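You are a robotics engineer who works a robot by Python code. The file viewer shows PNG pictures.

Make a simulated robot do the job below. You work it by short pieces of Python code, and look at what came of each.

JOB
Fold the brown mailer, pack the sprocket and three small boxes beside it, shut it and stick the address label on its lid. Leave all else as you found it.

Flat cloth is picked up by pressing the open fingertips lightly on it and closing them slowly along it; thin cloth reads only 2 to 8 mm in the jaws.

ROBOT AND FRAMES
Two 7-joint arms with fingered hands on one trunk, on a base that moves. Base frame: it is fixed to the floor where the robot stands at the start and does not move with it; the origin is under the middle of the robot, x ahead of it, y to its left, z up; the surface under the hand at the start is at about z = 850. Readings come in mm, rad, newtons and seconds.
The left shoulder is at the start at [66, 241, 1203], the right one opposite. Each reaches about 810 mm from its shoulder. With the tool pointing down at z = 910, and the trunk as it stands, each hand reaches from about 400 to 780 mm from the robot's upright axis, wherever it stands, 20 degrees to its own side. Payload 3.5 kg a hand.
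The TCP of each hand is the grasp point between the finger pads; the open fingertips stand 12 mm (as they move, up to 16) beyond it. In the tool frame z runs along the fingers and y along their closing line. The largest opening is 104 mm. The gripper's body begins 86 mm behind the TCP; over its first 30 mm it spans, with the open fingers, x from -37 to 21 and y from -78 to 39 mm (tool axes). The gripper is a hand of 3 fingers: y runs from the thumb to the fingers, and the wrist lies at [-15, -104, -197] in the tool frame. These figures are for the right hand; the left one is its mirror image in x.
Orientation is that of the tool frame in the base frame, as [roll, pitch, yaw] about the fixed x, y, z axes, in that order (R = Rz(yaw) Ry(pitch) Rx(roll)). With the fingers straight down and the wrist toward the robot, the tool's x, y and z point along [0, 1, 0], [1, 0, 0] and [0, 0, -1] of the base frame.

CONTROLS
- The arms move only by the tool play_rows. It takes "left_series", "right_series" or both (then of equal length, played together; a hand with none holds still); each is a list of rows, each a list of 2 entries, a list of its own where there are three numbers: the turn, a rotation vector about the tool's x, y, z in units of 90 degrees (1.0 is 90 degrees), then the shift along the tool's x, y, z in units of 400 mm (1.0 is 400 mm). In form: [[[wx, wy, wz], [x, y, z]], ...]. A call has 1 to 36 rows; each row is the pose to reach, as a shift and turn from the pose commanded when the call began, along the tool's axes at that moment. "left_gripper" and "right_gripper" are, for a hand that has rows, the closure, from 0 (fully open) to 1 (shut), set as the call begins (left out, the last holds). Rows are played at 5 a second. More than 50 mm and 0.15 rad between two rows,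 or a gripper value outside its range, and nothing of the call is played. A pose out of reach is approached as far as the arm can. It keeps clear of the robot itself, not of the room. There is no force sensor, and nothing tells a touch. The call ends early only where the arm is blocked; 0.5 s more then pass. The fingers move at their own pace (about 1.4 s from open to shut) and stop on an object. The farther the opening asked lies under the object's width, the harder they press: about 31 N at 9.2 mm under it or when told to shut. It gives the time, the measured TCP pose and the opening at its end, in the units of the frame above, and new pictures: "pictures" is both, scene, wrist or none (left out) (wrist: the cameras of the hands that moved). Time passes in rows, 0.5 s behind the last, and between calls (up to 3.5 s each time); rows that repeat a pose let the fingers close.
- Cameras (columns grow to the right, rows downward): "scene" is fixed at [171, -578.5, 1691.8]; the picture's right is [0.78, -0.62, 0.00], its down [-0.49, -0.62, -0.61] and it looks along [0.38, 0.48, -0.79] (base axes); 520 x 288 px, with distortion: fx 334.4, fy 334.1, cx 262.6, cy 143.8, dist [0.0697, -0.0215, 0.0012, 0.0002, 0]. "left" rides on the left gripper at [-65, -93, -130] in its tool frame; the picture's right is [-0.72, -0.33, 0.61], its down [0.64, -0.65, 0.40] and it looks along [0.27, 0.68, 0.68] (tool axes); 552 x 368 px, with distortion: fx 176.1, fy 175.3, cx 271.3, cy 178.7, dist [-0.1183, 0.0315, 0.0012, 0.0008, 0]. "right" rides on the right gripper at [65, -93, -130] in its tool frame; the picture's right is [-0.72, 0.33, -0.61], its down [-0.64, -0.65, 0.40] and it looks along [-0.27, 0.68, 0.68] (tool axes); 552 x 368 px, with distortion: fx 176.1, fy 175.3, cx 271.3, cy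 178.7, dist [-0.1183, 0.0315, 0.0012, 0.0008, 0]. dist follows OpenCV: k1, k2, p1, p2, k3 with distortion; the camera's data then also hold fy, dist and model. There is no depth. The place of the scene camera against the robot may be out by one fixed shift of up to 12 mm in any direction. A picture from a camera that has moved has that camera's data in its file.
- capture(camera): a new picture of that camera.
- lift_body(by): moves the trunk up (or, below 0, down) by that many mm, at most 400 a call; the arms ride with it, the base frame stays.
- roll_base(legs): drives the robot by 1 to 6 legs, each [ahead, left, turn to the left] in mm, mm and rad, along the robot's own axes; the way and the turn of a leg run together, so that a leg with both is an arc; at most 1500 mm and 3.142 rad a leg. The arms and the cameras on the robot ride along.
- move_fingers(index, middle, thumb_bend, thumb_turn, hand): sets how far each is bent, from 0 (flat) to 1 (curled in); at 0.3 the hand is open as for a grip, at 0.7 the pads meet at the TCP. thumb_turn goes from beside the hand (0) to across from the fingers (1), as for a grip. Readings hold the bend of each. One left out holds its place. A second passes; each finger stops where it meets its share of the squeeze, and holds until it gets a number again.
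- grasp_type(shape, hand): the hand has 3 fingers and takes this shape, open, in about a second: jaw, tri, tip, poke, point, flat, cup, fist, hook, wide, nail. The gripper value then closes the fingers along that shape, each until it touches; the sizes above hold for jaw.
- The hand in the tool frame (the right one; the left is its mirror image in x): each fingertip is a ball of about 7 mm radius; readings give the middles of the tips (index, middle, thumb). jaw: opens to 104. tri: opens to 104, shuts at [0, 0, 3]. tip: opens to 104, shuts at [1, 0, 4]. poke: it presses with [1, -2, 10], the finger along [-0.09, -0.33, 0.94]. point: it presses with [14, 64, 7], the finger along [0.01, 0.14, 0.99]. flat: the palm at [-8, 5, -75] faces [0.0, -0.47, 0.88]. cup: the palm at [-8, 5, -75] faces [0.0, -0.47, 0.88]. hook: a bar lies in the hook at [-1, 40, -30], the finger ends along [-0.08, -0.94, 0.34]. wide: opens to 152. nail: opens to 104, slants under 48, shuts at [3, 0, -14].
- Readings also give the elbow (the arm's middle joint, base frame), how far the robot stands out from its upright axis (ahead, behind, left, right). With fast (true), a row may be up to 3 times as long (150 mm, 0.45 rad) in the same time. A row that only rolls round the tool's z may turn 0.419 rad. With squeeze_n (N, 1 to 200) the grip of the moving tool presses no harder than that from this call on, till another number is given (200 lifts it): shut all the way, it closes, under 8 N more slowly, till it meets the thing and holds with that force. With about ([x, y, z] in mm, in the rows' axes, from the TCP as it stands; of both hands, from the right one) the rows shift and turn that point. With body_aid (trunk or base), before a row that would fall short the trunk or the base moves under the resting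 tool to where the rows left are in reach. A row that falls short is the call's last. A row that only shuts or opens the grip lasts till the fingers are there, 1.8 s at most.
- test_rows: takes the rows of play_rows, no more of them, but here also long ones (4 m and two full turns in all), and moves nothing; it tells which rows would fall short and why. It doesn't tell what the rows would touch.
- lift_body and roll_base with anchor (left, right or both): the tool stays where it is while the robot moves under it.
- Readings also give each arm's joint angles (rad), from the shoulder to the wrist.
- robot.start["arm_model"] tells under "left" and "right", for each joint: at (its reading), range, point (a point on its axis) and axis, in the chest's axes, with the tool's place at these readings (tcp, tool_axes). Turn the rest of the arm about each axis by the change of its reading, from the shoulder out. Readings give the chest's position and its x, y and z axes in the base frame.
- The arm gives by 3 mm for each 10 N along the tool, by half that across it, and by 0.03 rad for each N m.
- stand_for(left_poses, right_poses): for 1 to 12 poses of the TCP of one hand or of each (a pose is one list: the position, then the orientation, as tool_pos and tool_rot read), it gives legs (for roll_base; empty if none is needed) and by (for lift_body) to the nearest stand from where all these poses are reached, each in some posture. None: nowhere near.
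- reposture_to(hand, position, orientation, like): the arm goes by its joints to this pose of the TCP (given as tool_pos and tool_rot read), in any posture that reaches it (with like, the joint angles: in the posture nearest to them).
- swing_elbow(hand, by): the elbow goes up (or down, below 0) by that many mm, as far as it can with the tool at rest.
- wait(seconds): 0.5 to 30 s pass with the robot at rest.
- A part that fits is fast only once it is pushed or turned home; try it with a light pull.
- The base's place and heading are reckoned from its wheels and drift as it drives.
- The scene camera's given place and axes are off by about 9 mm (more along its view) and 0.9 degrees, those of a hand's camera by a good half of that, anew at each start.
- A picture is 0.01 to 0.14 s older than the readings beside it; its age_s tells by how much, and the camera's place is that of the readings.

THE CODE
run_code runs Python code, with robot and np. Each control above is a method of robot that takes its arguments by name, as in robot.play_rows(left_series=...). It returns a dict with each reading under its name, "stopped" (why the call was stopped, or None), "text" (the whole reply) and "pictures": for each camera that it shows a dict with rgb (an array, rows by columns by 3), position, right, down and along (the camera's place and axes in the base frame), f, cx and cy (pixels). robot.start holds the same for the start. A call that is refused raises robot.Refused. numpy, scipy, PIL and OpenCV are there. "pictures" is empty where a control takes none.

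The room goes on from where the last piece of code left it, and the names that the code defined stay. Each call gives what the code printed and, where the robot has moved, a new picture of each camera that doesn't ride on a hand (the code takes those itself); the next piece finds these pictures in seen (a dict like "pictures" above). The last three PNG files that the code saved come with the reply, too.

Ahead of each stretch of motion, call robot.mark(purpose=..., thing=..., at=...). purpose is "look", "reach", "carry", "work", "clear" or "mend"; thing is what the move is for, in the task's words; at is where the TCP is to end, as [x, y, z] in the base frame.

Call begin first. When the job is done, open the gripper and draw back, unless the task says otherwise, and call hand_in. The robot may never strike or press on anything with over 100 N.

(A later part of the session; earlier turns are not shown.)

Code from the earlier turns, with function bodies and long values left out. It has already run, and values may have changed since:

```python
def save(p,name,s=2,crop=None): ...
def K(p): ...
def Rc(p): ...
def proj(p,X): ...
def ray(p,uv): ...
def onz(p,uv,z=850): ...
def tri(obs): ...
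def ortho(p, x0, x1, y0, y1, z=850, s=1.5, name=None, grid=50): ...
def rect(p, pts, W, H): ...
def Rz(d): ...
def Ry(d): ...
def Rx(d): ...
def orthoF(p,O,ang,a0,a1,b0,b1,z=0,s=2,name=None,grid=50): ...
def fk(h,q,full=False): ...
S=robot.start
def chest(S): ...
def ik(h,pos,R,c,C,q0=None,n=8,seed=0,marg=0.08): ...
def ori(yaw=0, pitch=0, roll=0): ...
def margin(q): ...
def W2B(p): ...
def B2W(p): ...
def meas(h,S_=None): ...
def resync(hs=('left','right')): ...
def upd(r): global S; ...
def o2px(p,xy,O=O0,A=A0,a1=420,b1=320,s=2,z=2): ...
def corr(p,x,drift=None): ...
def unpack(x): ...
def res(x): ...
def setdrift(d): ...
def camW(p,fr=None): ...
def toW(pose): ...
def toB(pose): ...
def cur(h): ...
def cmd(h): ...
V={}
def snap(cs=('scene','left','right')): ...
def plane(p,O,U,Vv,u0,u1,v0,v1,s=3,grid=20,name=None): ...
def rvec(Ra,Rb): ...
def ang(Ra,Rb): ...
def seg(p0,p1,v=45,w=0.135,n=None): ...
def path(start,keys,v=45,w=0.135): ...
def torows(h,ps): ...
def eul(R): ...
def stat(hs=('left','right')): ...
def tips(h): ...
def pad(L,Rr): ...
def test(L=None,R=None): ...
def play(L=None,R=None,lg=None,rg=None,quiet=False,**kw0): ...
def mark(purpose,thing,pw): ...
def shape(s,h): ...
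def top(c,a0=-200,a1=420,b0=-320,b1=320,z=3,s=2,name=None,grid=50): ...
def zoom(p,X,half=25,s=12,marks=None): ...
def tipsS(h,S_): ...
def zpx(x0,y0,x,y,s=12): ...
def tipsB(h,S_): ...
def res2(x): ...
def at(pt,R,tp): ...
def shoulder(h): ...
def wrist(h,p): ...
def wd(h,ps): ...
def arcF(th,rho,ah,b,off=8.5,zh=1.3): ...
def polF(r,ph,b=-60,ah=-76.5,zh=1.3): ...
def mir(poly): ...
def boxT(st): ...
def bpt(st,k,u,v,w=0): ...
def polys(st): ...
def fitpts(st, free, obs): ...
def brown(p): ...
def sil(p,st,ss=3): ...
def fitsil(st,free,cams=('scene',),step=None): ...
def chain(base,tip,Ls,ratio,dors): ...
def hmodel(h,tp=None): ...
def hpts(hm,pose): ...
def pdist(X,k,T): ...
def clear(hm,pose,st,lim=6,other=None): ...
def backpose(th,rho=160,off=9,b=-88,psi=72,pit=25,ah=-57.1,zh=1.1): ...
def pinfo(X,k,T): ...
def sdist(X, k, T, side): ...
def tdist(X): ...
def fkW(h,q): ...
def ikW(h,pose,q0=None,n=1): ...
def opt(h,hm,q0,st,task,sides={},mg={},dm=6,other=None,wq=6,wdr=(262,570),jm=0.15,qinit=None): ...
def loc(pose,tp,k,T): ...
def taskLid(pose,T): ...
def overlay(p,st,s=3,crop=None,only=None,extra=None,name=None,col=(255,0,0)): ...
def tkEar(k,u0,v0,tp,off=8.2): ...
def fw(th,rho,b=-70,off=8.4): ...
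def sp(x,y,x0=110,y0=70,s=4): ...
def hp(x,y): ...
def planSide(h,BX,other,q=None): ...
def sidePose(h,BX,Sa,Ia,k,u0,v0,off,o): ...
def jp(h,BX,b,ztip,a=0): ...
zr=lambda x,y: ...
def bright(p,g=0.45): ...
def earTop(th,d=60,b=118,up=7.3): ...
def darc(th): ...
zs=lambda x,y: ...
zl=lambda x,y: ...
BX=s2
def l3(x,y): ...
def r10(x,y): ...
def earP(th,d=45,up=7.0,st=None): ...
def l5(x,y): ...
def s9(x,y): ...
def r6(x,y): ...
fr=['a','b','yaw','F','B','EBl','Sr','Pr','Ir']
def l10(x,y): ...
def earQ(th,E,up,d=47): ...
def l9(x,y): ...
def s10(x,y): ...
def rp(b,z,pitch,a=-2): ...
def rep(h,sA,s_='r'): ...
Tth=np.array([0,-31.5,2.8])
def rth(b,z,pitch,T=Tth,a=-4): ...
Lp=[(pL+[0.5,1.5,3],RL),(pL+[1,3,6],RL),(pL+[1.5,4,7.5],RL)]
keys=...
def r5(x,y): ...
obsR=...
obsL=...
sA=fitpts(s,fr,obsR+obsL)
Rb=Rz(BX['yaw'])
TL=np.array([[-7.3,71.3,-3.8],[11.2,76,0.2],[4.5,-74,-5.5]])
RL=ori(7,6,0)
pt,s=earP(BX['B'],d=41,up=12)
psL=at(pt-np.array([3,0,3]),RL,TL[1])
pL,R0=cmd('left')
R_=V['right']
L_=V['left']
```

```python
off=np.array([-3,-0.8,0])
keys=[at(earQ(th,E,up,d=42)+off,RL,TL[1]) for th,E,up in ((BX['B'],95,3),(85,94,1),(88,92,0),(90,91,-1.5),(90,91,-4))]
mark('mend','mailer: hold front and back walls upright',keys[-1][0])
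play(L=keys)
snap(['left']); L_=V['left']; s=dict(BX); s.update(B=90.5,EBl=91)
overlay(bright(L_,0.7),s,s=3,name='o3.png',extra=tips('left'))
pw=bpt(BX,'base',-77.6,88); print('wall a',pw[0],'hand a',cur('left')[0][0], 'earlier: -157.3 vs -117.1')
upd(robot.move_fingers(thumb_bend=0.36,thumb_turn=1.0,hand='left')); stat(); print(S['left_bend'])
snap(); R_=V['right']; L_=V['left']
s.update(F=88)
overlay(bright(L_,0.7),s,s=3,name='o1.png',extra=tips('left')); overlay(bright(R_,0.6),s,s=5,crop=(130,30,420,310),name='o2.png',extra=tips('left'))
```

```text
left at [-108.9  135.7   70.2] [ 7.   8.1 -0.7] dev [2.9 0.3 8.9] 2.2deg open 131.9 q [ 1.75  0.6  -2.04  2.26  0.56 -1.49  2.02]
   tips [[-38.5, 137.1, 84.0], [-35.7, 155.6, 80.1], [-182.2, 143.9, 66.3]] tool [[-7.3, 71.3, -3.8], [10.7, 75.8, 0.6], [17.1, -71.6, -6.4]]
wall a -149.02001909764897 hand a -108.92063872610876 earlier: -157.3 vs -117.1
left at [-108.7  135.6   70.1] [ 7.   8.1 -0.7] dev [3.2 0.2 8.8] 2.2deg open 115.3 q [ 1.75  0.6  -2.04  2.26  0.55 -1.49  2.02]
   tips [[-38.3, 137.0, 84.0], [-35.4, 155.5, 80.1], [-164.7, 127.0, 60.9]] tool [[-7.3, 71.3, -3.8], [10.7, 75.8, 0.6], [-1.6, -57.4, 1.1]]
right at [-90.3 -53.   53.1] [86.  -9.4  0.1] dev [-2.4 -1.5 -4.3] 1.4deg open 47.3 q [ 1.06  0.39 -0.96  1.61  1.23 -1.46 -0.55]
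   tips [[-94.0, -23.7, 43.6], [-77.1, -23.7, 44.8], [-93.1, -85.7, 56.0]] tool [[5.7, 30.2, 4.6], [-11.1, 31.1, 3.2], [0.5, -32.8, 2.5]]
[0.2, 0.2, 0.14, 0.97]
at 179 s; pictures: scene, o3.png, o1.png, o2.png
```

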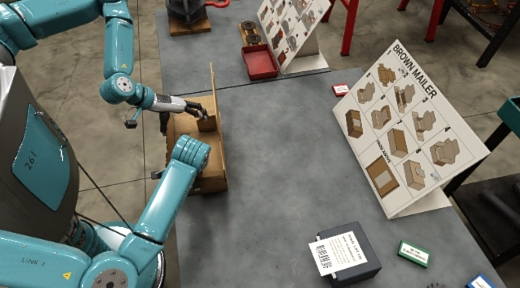

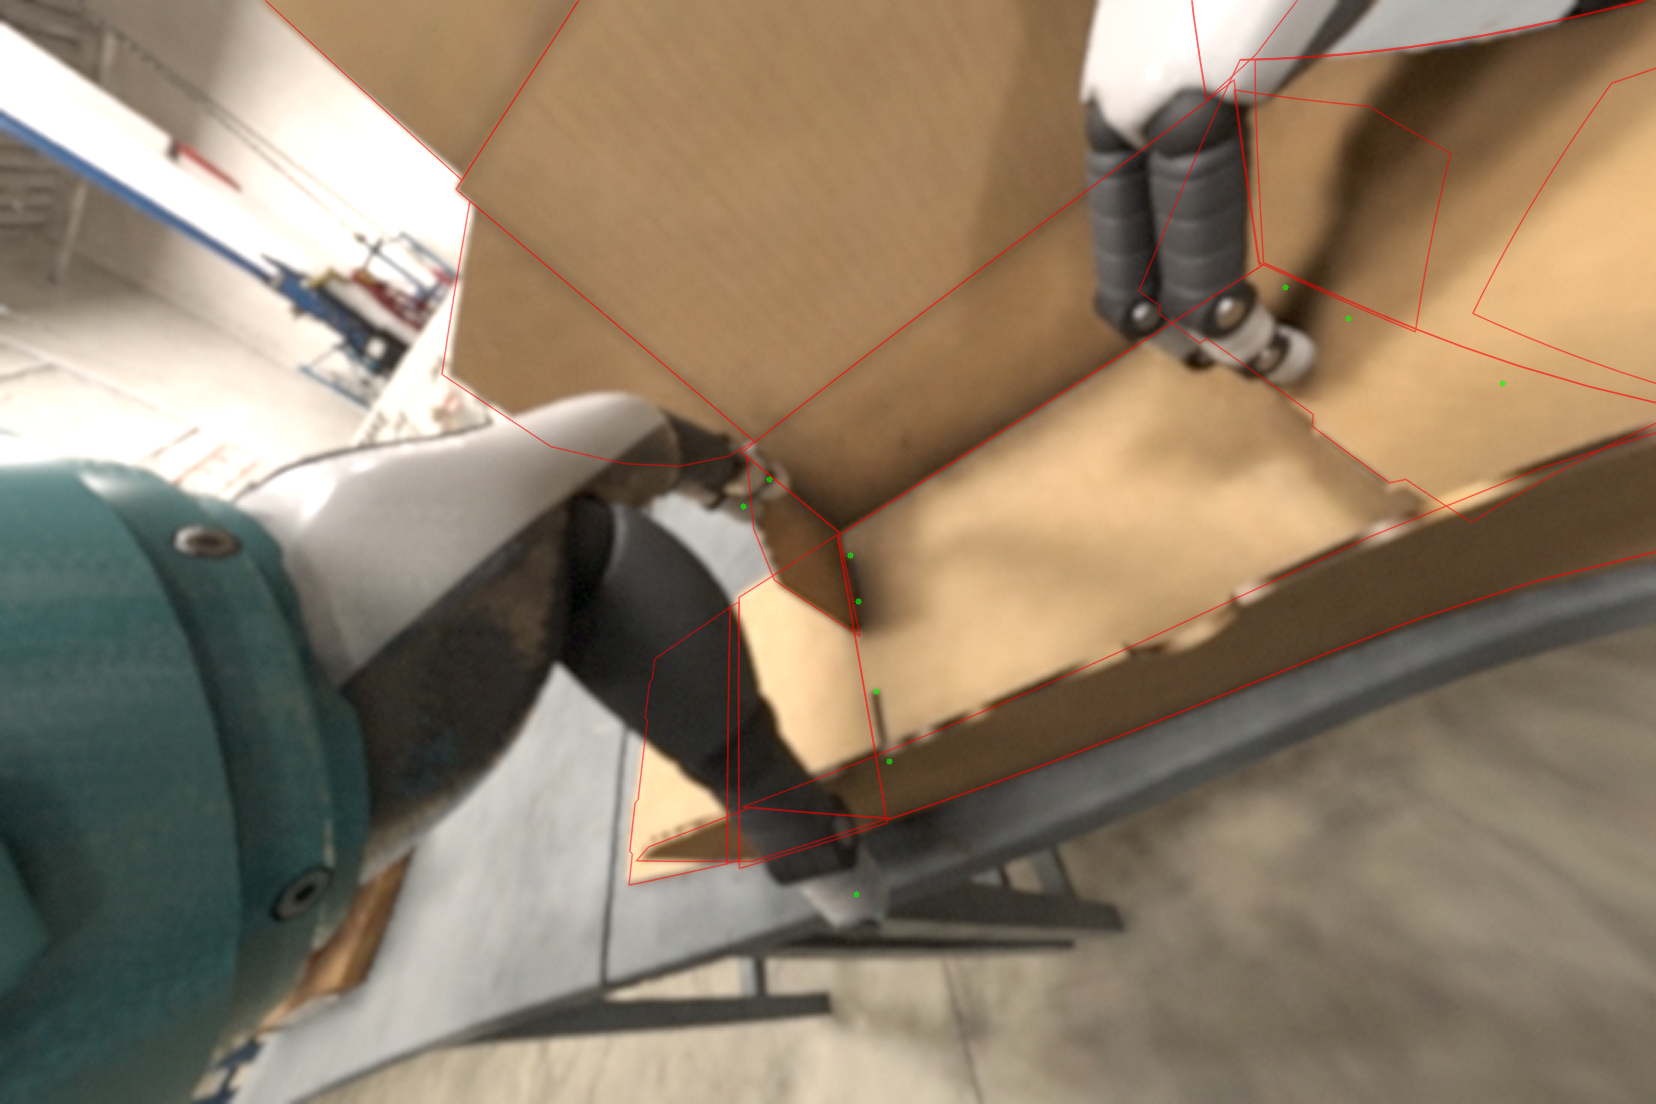

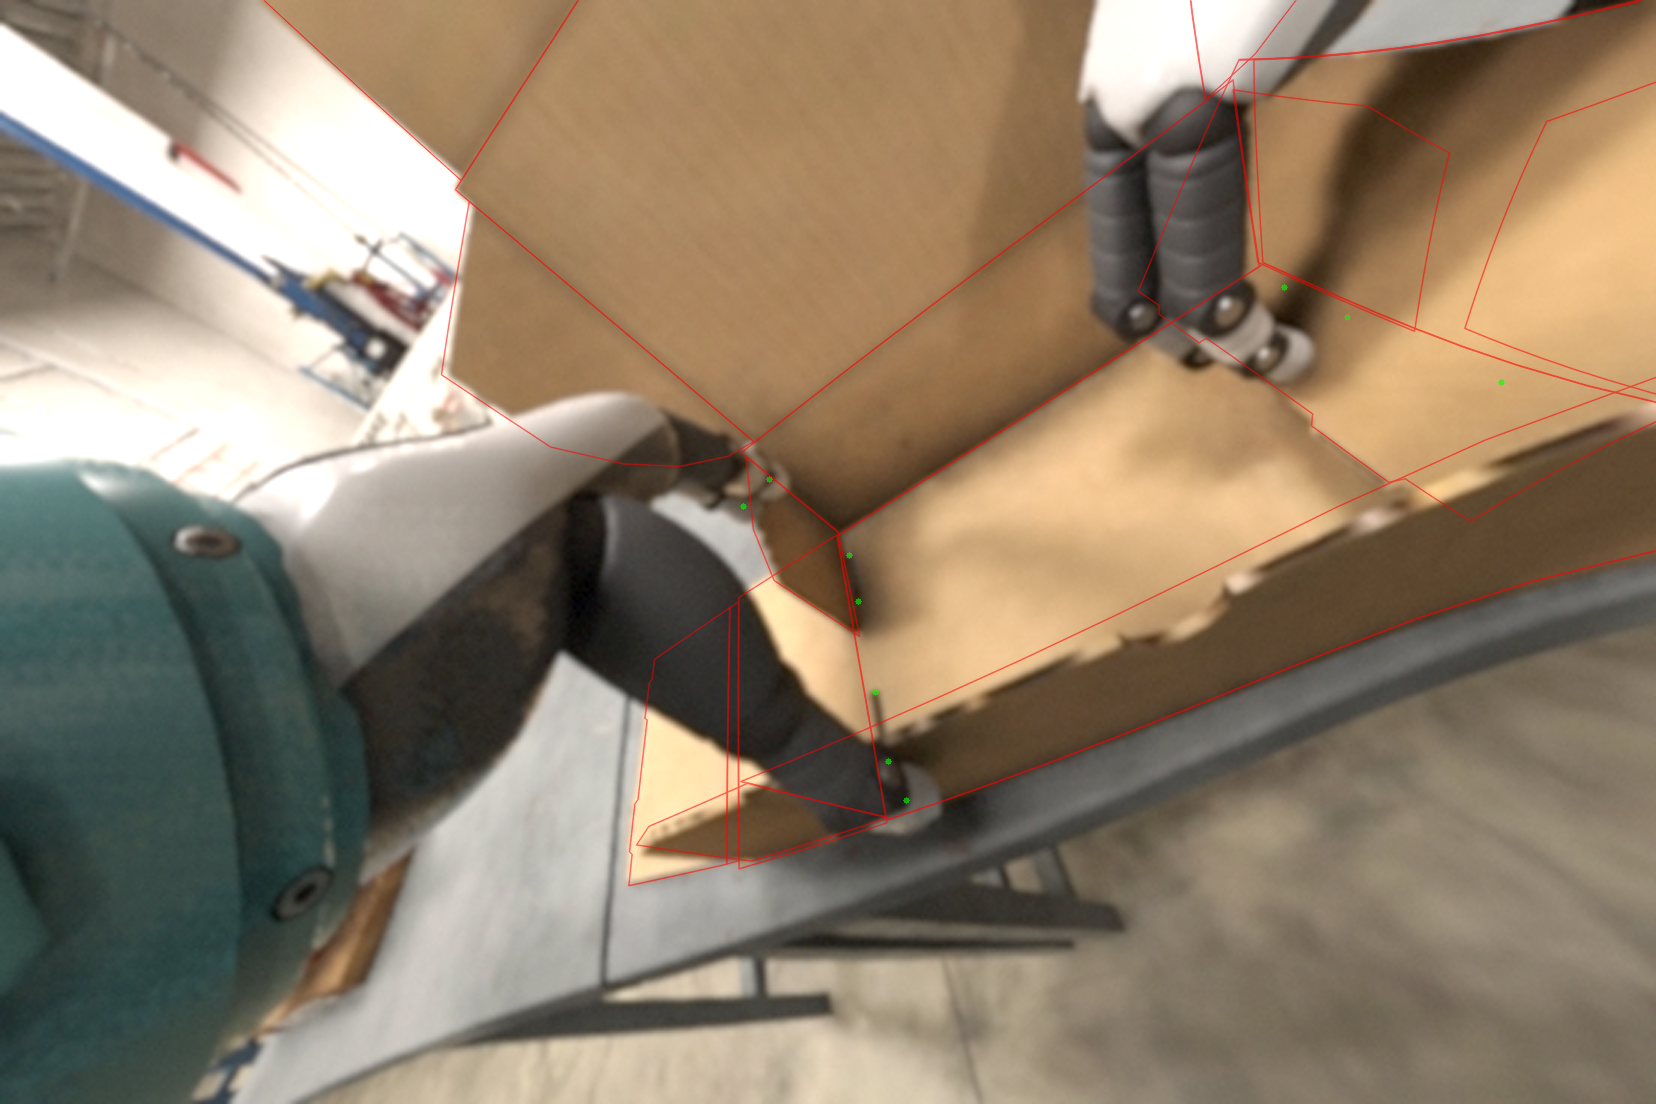

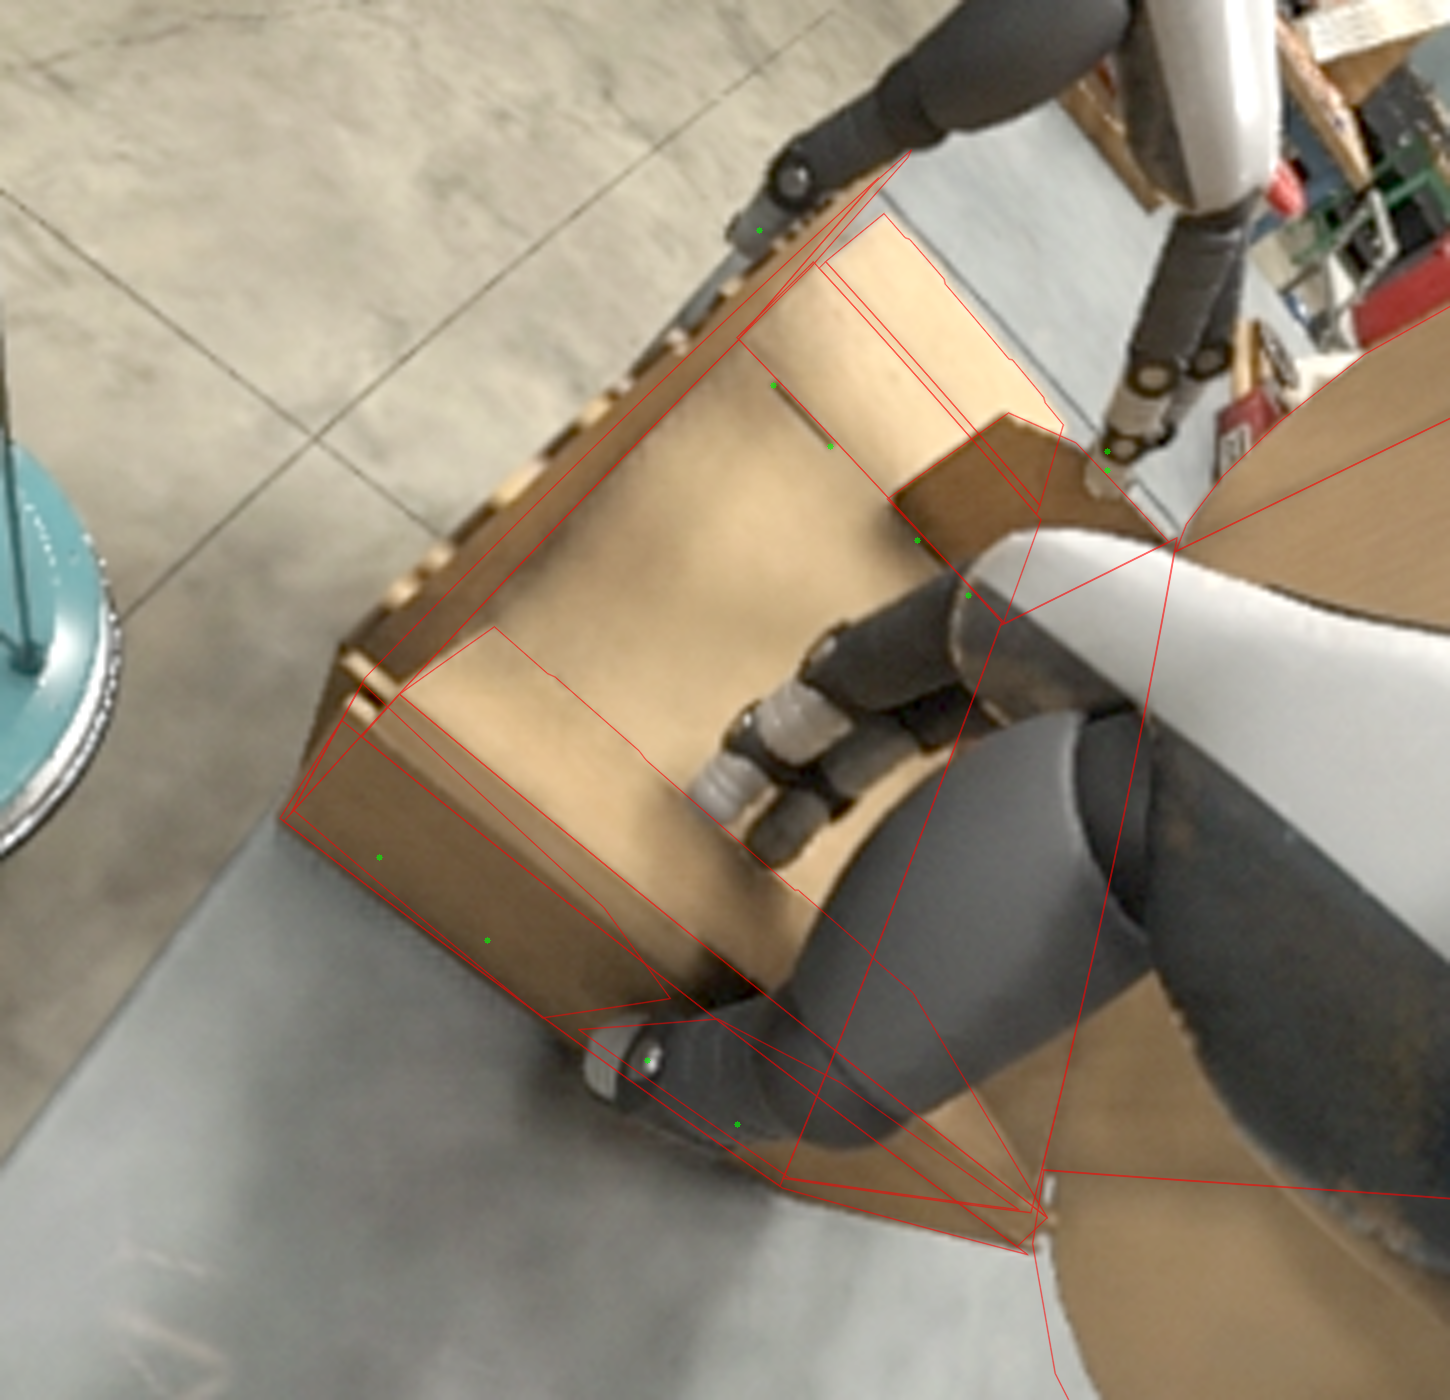

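```python
BX.update(B=90.5,EBl=91)
upd(robot.move_fingers(thumb_bend=0.365,hand='left')); stat(['left']); print(S['left_bend'])
snap(); R_=V['right']; L_=V['left']
overlay(bright(L_,0.7),s,s=3,name='o1.png',extra=tips('left')); overlay(bright(R_,0.6),s,s=5,crop=(130,30,420,310),name='o2.png',extra=tips('left'))
```

```text
left at [-108.2  135.9   68.7] [ 7.   7.9 -0.7] dev [3.6 0.4 7.4] 2.1deg open 115.5 q [ 1.75  0.6  -2.04  2.26  0.56 -1.48  2.02]
   tips [[-37.8, 137.3, 82.4], [-34.3, 155.3, 80.2], [-163.7, 127.0, 58.7]] tool [[-7.3, 71.3, -3.8], [10.1, 76.6, -1.1], [-2.0, -57.0, 2.2]]
[0.2, 0.2, 0.33, 0.97]
at 180 s; pictures: scene, o1.png, o2.png
```

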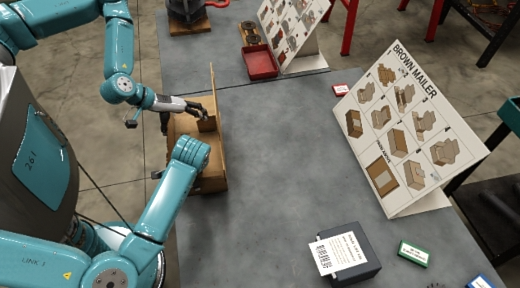

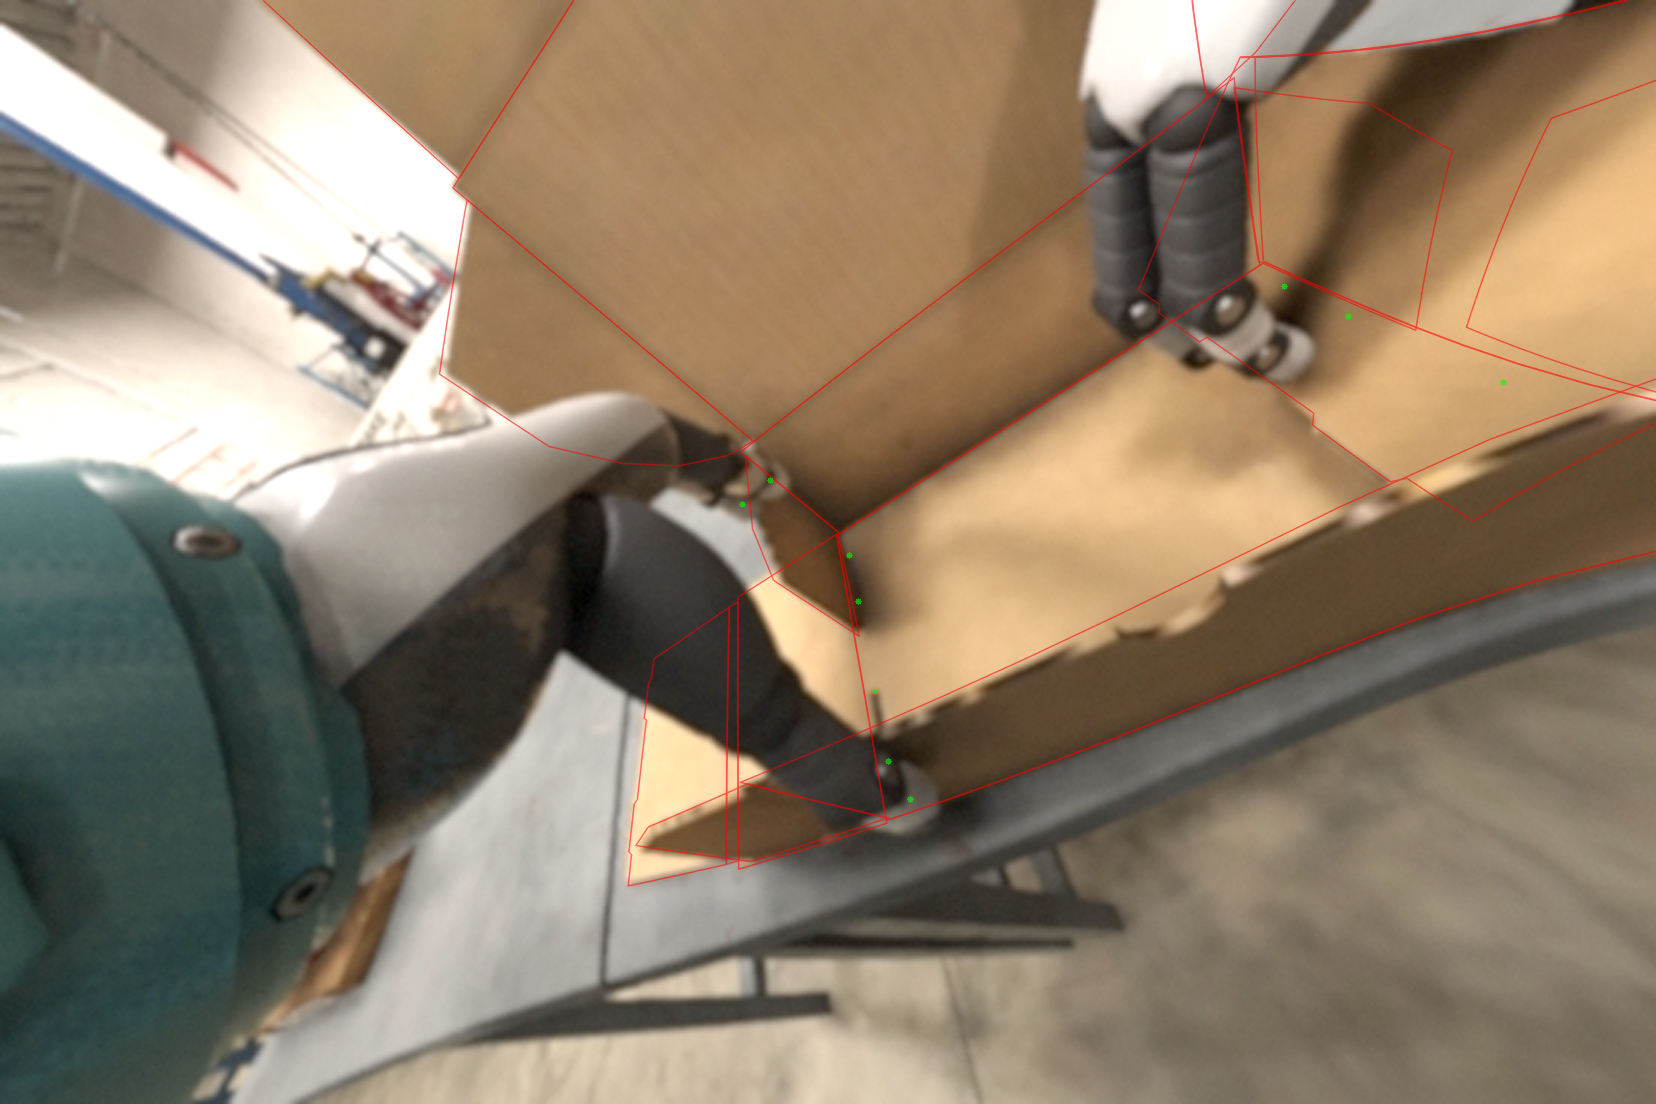

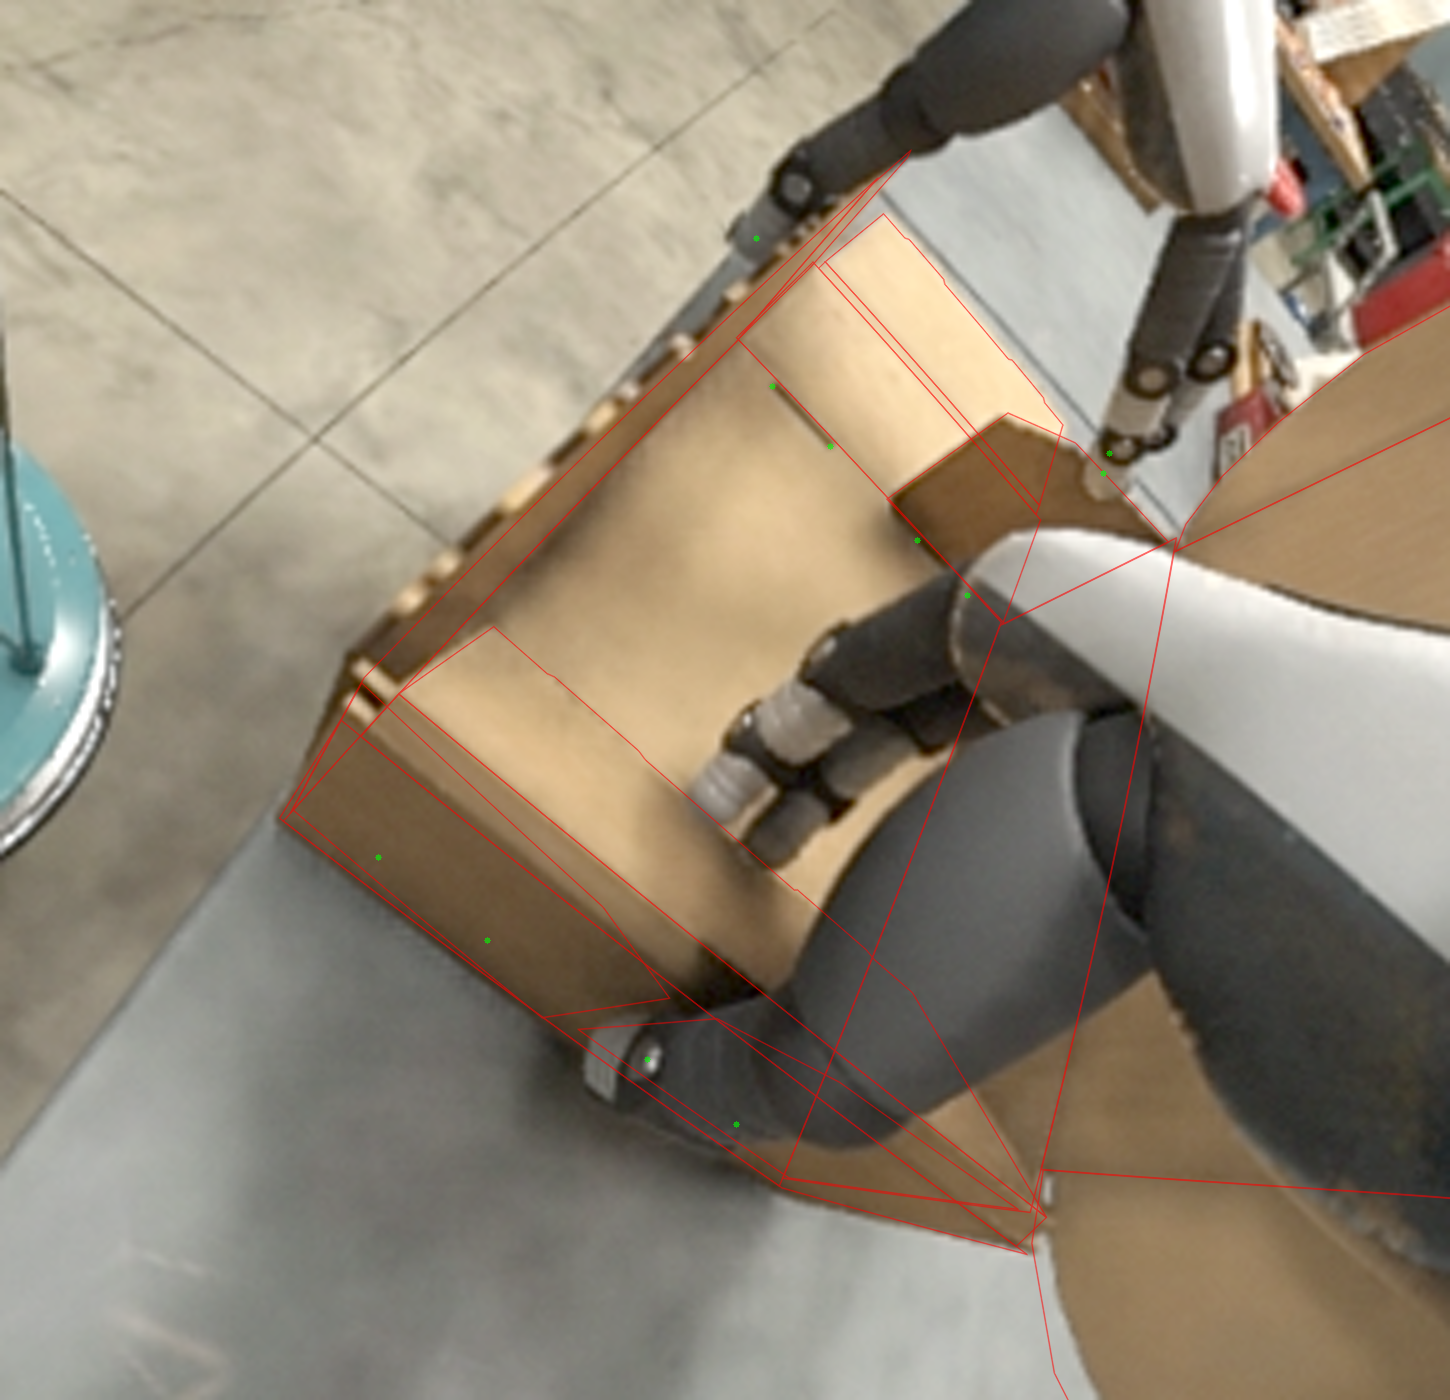

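```python
BX.update(F=86.3)
pR,RR=cmd('right'); d=Rb@np.array([0,1,0.])
mark('work','mailer: roll the right side wall over',pR+3*d)
play(R=[(pR+d*1.5+[1,0,0],RR),(pR+d*3+[2,0,0],RR)],quiet=True)
upd(robot.move_fingers(index=0.68,middle=0.68,hand='right')); stat(); print(S['right_bend'])
snap(); R_=V['right']; L_=V['left']
s=dict(BX); s.update(Sr=89,Pr=70,Ir=88)
overlay(bright(L_,0.7),s,s=3,name='o1.png',extra=tips('left')); overlay(bright(R_,0.6),s,s=5,crop=(130,30,420,310),name='o2.png',extra=tips('left'))
```

```text
left at [-107.8  135.8   70.9] [ 7.1  8.3 -0.6] dev [4.1 0.3 9.6] 2.4deg open 112.0 q [ 1.75  0.6  -2.04  2.27  0.55 -1.49  2.02]
   tips [[-35.1, 137.5, 85.4], [-34.6, 152.1, 80.0], [-161.6, 134.7, 61.6]] tool [[-7.5, 73.6, -3.9], [7.0, 75.2, 1.7], [5.7, -54.3, 1.4]]
right at [-88.1 -50.7  52.4] [85.9 -9.4  0.1] dev [-2.4 -2.2 -5. ] 1.4deg open 28.2 q [ 1.07  0.38 -0.96  1.58  1.23 -1.46 -0.56]
   tips [[-94.8, -40.7, 46.5], [-74.1, -34.8, 42.3], [-90.3, -82.8, 54.9]] tool [[7.4, 10.4, 4.3], [-12.8, 18.3, 7.2], [0.0, -32.1, 2.8]]
[0.67, 0.6, 0.53, 1.0]
at 184 s; pictures: scene, o1.png, o2.png
```

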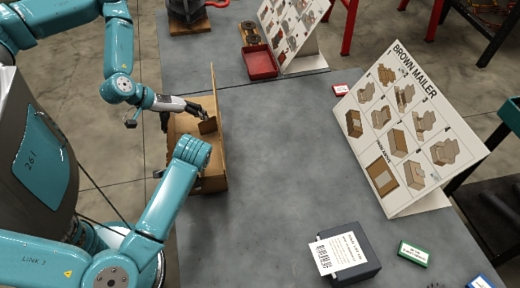

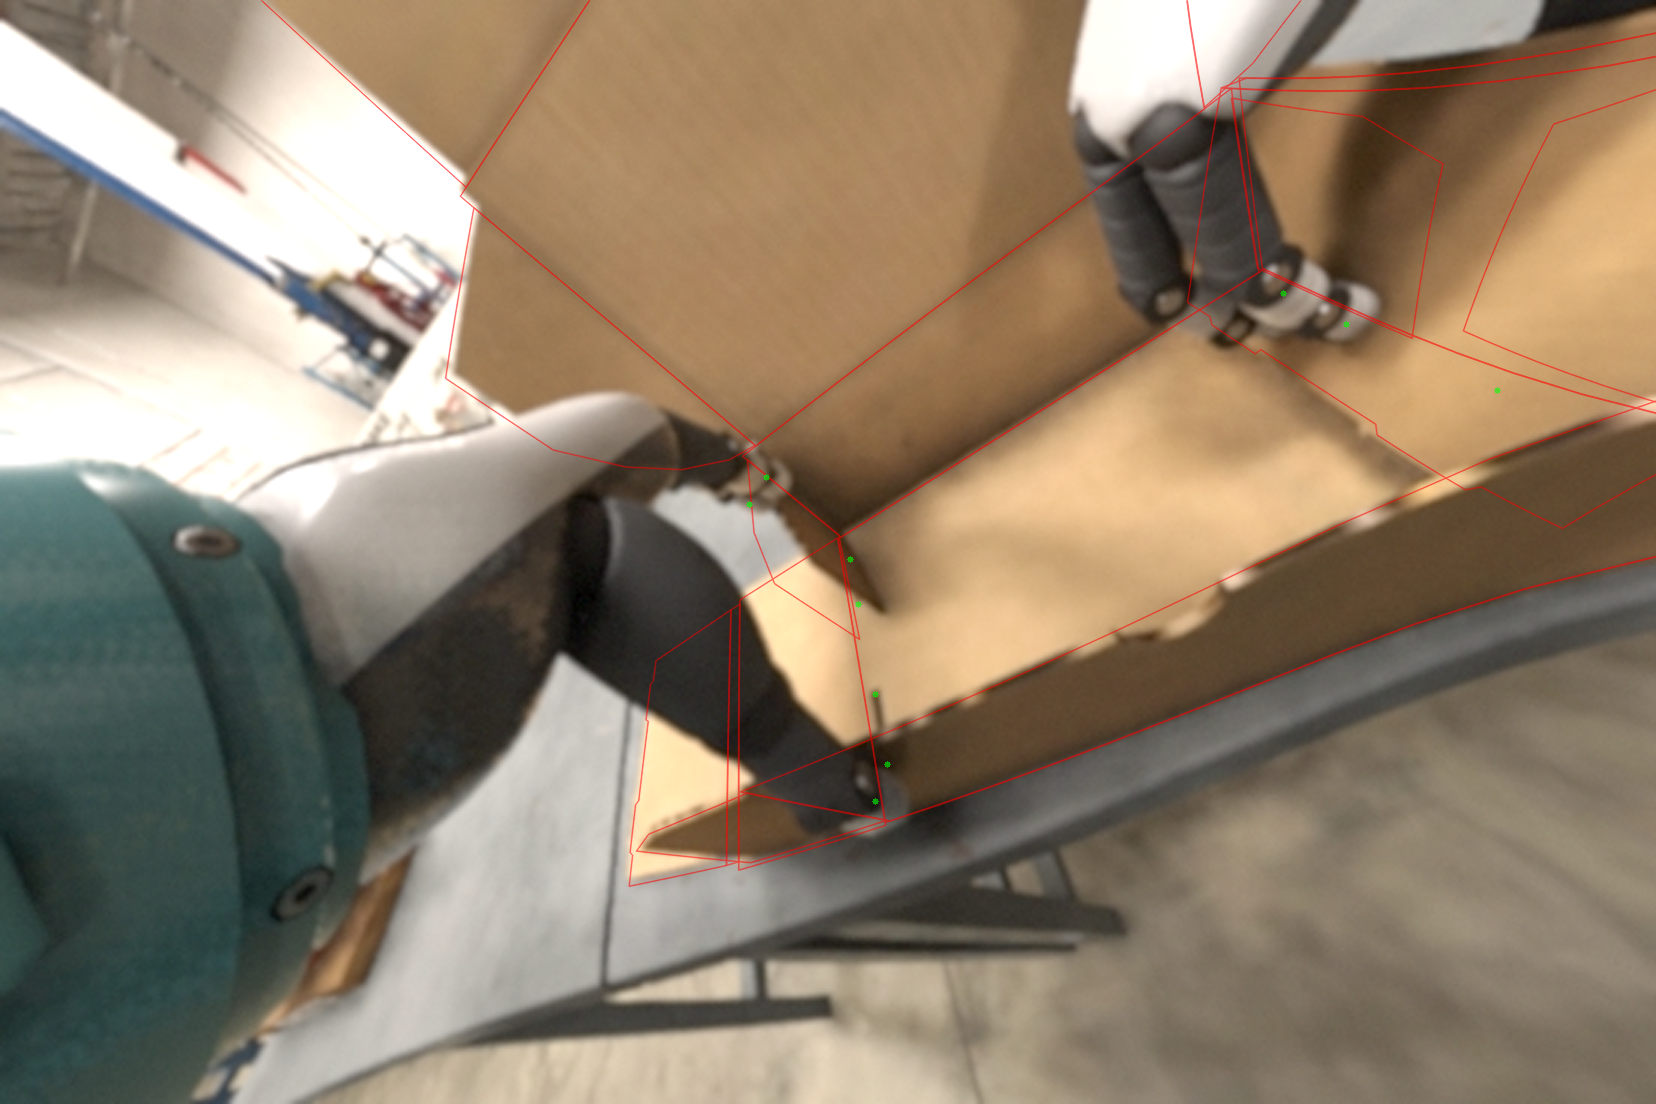

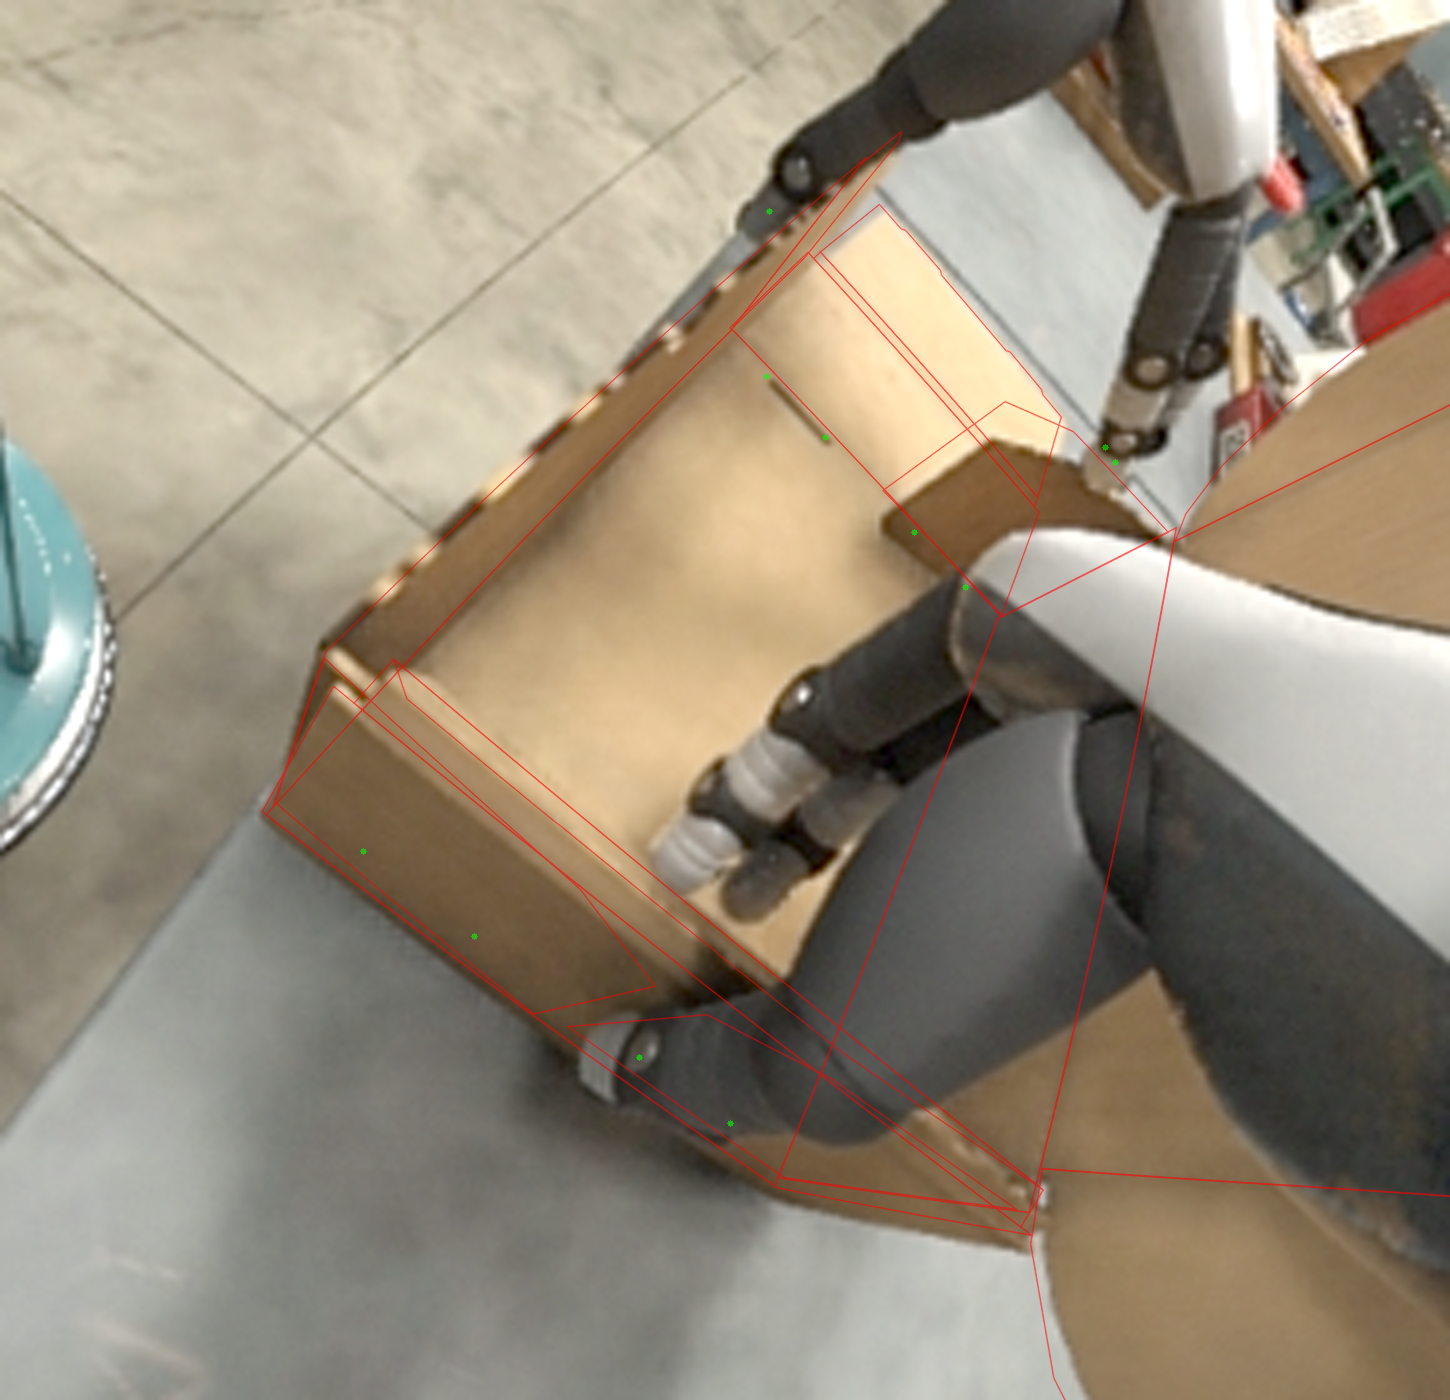

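```python
snap()
import inspect
print(BX)
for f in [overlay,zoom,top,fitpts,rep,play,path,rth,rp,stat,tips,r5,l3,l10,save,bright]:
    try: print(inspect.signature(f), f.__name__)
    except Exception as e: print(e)
stat()
save(V['right']['rgb'],'a.png') if False else None
```

```text
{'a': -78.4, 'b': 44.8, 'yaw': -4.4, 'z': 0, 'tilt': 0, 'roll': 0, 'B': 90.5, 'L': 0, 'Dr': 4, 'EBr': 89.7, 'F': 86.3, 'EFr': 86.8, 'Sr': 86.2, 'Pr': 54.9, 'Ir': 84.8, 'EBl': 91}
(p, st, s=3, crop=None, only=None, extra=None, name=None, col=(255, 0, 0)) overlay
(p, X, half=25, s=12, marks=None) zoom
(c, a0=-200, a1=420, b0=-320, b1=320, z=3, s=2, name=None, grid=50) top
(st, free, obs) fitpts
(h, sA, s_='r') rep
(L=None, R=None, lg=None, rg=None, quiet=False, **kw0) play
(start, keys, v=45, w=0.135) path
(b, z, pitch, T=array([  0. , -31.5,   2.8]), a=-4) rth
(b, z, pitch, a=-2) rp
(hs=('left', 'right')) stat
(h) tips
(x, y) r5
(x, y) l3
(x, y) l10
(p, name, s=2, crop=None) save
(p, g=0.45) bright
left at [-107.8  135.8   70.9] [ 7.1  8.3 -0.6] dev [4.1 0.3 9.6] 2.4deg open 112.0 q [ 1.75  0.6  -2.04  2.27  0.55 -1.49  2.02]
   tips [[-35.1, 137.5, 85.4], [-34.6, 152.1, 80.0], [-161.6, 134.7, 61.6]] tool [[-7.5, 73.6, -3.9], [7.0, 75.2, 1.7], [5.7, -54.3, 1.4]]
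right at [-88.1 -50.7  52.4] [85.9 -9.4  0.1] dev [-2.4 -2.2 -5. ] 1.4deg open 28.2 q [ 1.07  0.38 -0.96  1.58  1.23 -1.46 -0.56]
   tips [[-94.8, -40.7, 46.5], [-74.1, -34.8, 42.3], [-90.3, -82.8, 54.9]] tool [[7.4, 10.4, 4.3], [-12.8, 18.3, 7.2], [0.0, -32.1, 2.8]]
at 184 s; pictures: none, as the robot has not moved
```

```python
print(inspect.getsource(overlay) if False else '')
overlay('right',BX,s=2,name='a.png')
overlay('left',BX,s=2,name='b.png')
save(V['scene'],'c.png',s=3)
```

```text
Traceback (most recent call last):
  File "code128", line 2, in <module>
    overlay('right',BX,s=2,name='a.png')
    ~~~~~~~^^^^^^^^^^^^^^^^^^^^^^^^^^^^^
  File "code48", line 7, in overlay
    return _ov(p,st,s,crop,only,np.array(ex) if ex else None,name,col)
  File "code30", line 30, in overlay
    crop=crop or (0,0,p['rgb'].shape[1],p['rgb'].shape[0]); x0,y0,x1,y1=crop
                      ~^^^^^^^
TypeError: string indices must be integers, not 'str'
at 184 s; pictures: none, as the robot has not moved
```

```python
overlay(V['right'],BX,s=2,name='a.png')
overlay(V['left'],BX,s=2,name='b.png')
save(V['scene'],'c.png',s=3)
```

```text
at 184 s; pictures: a.png, b.png, c.png
```

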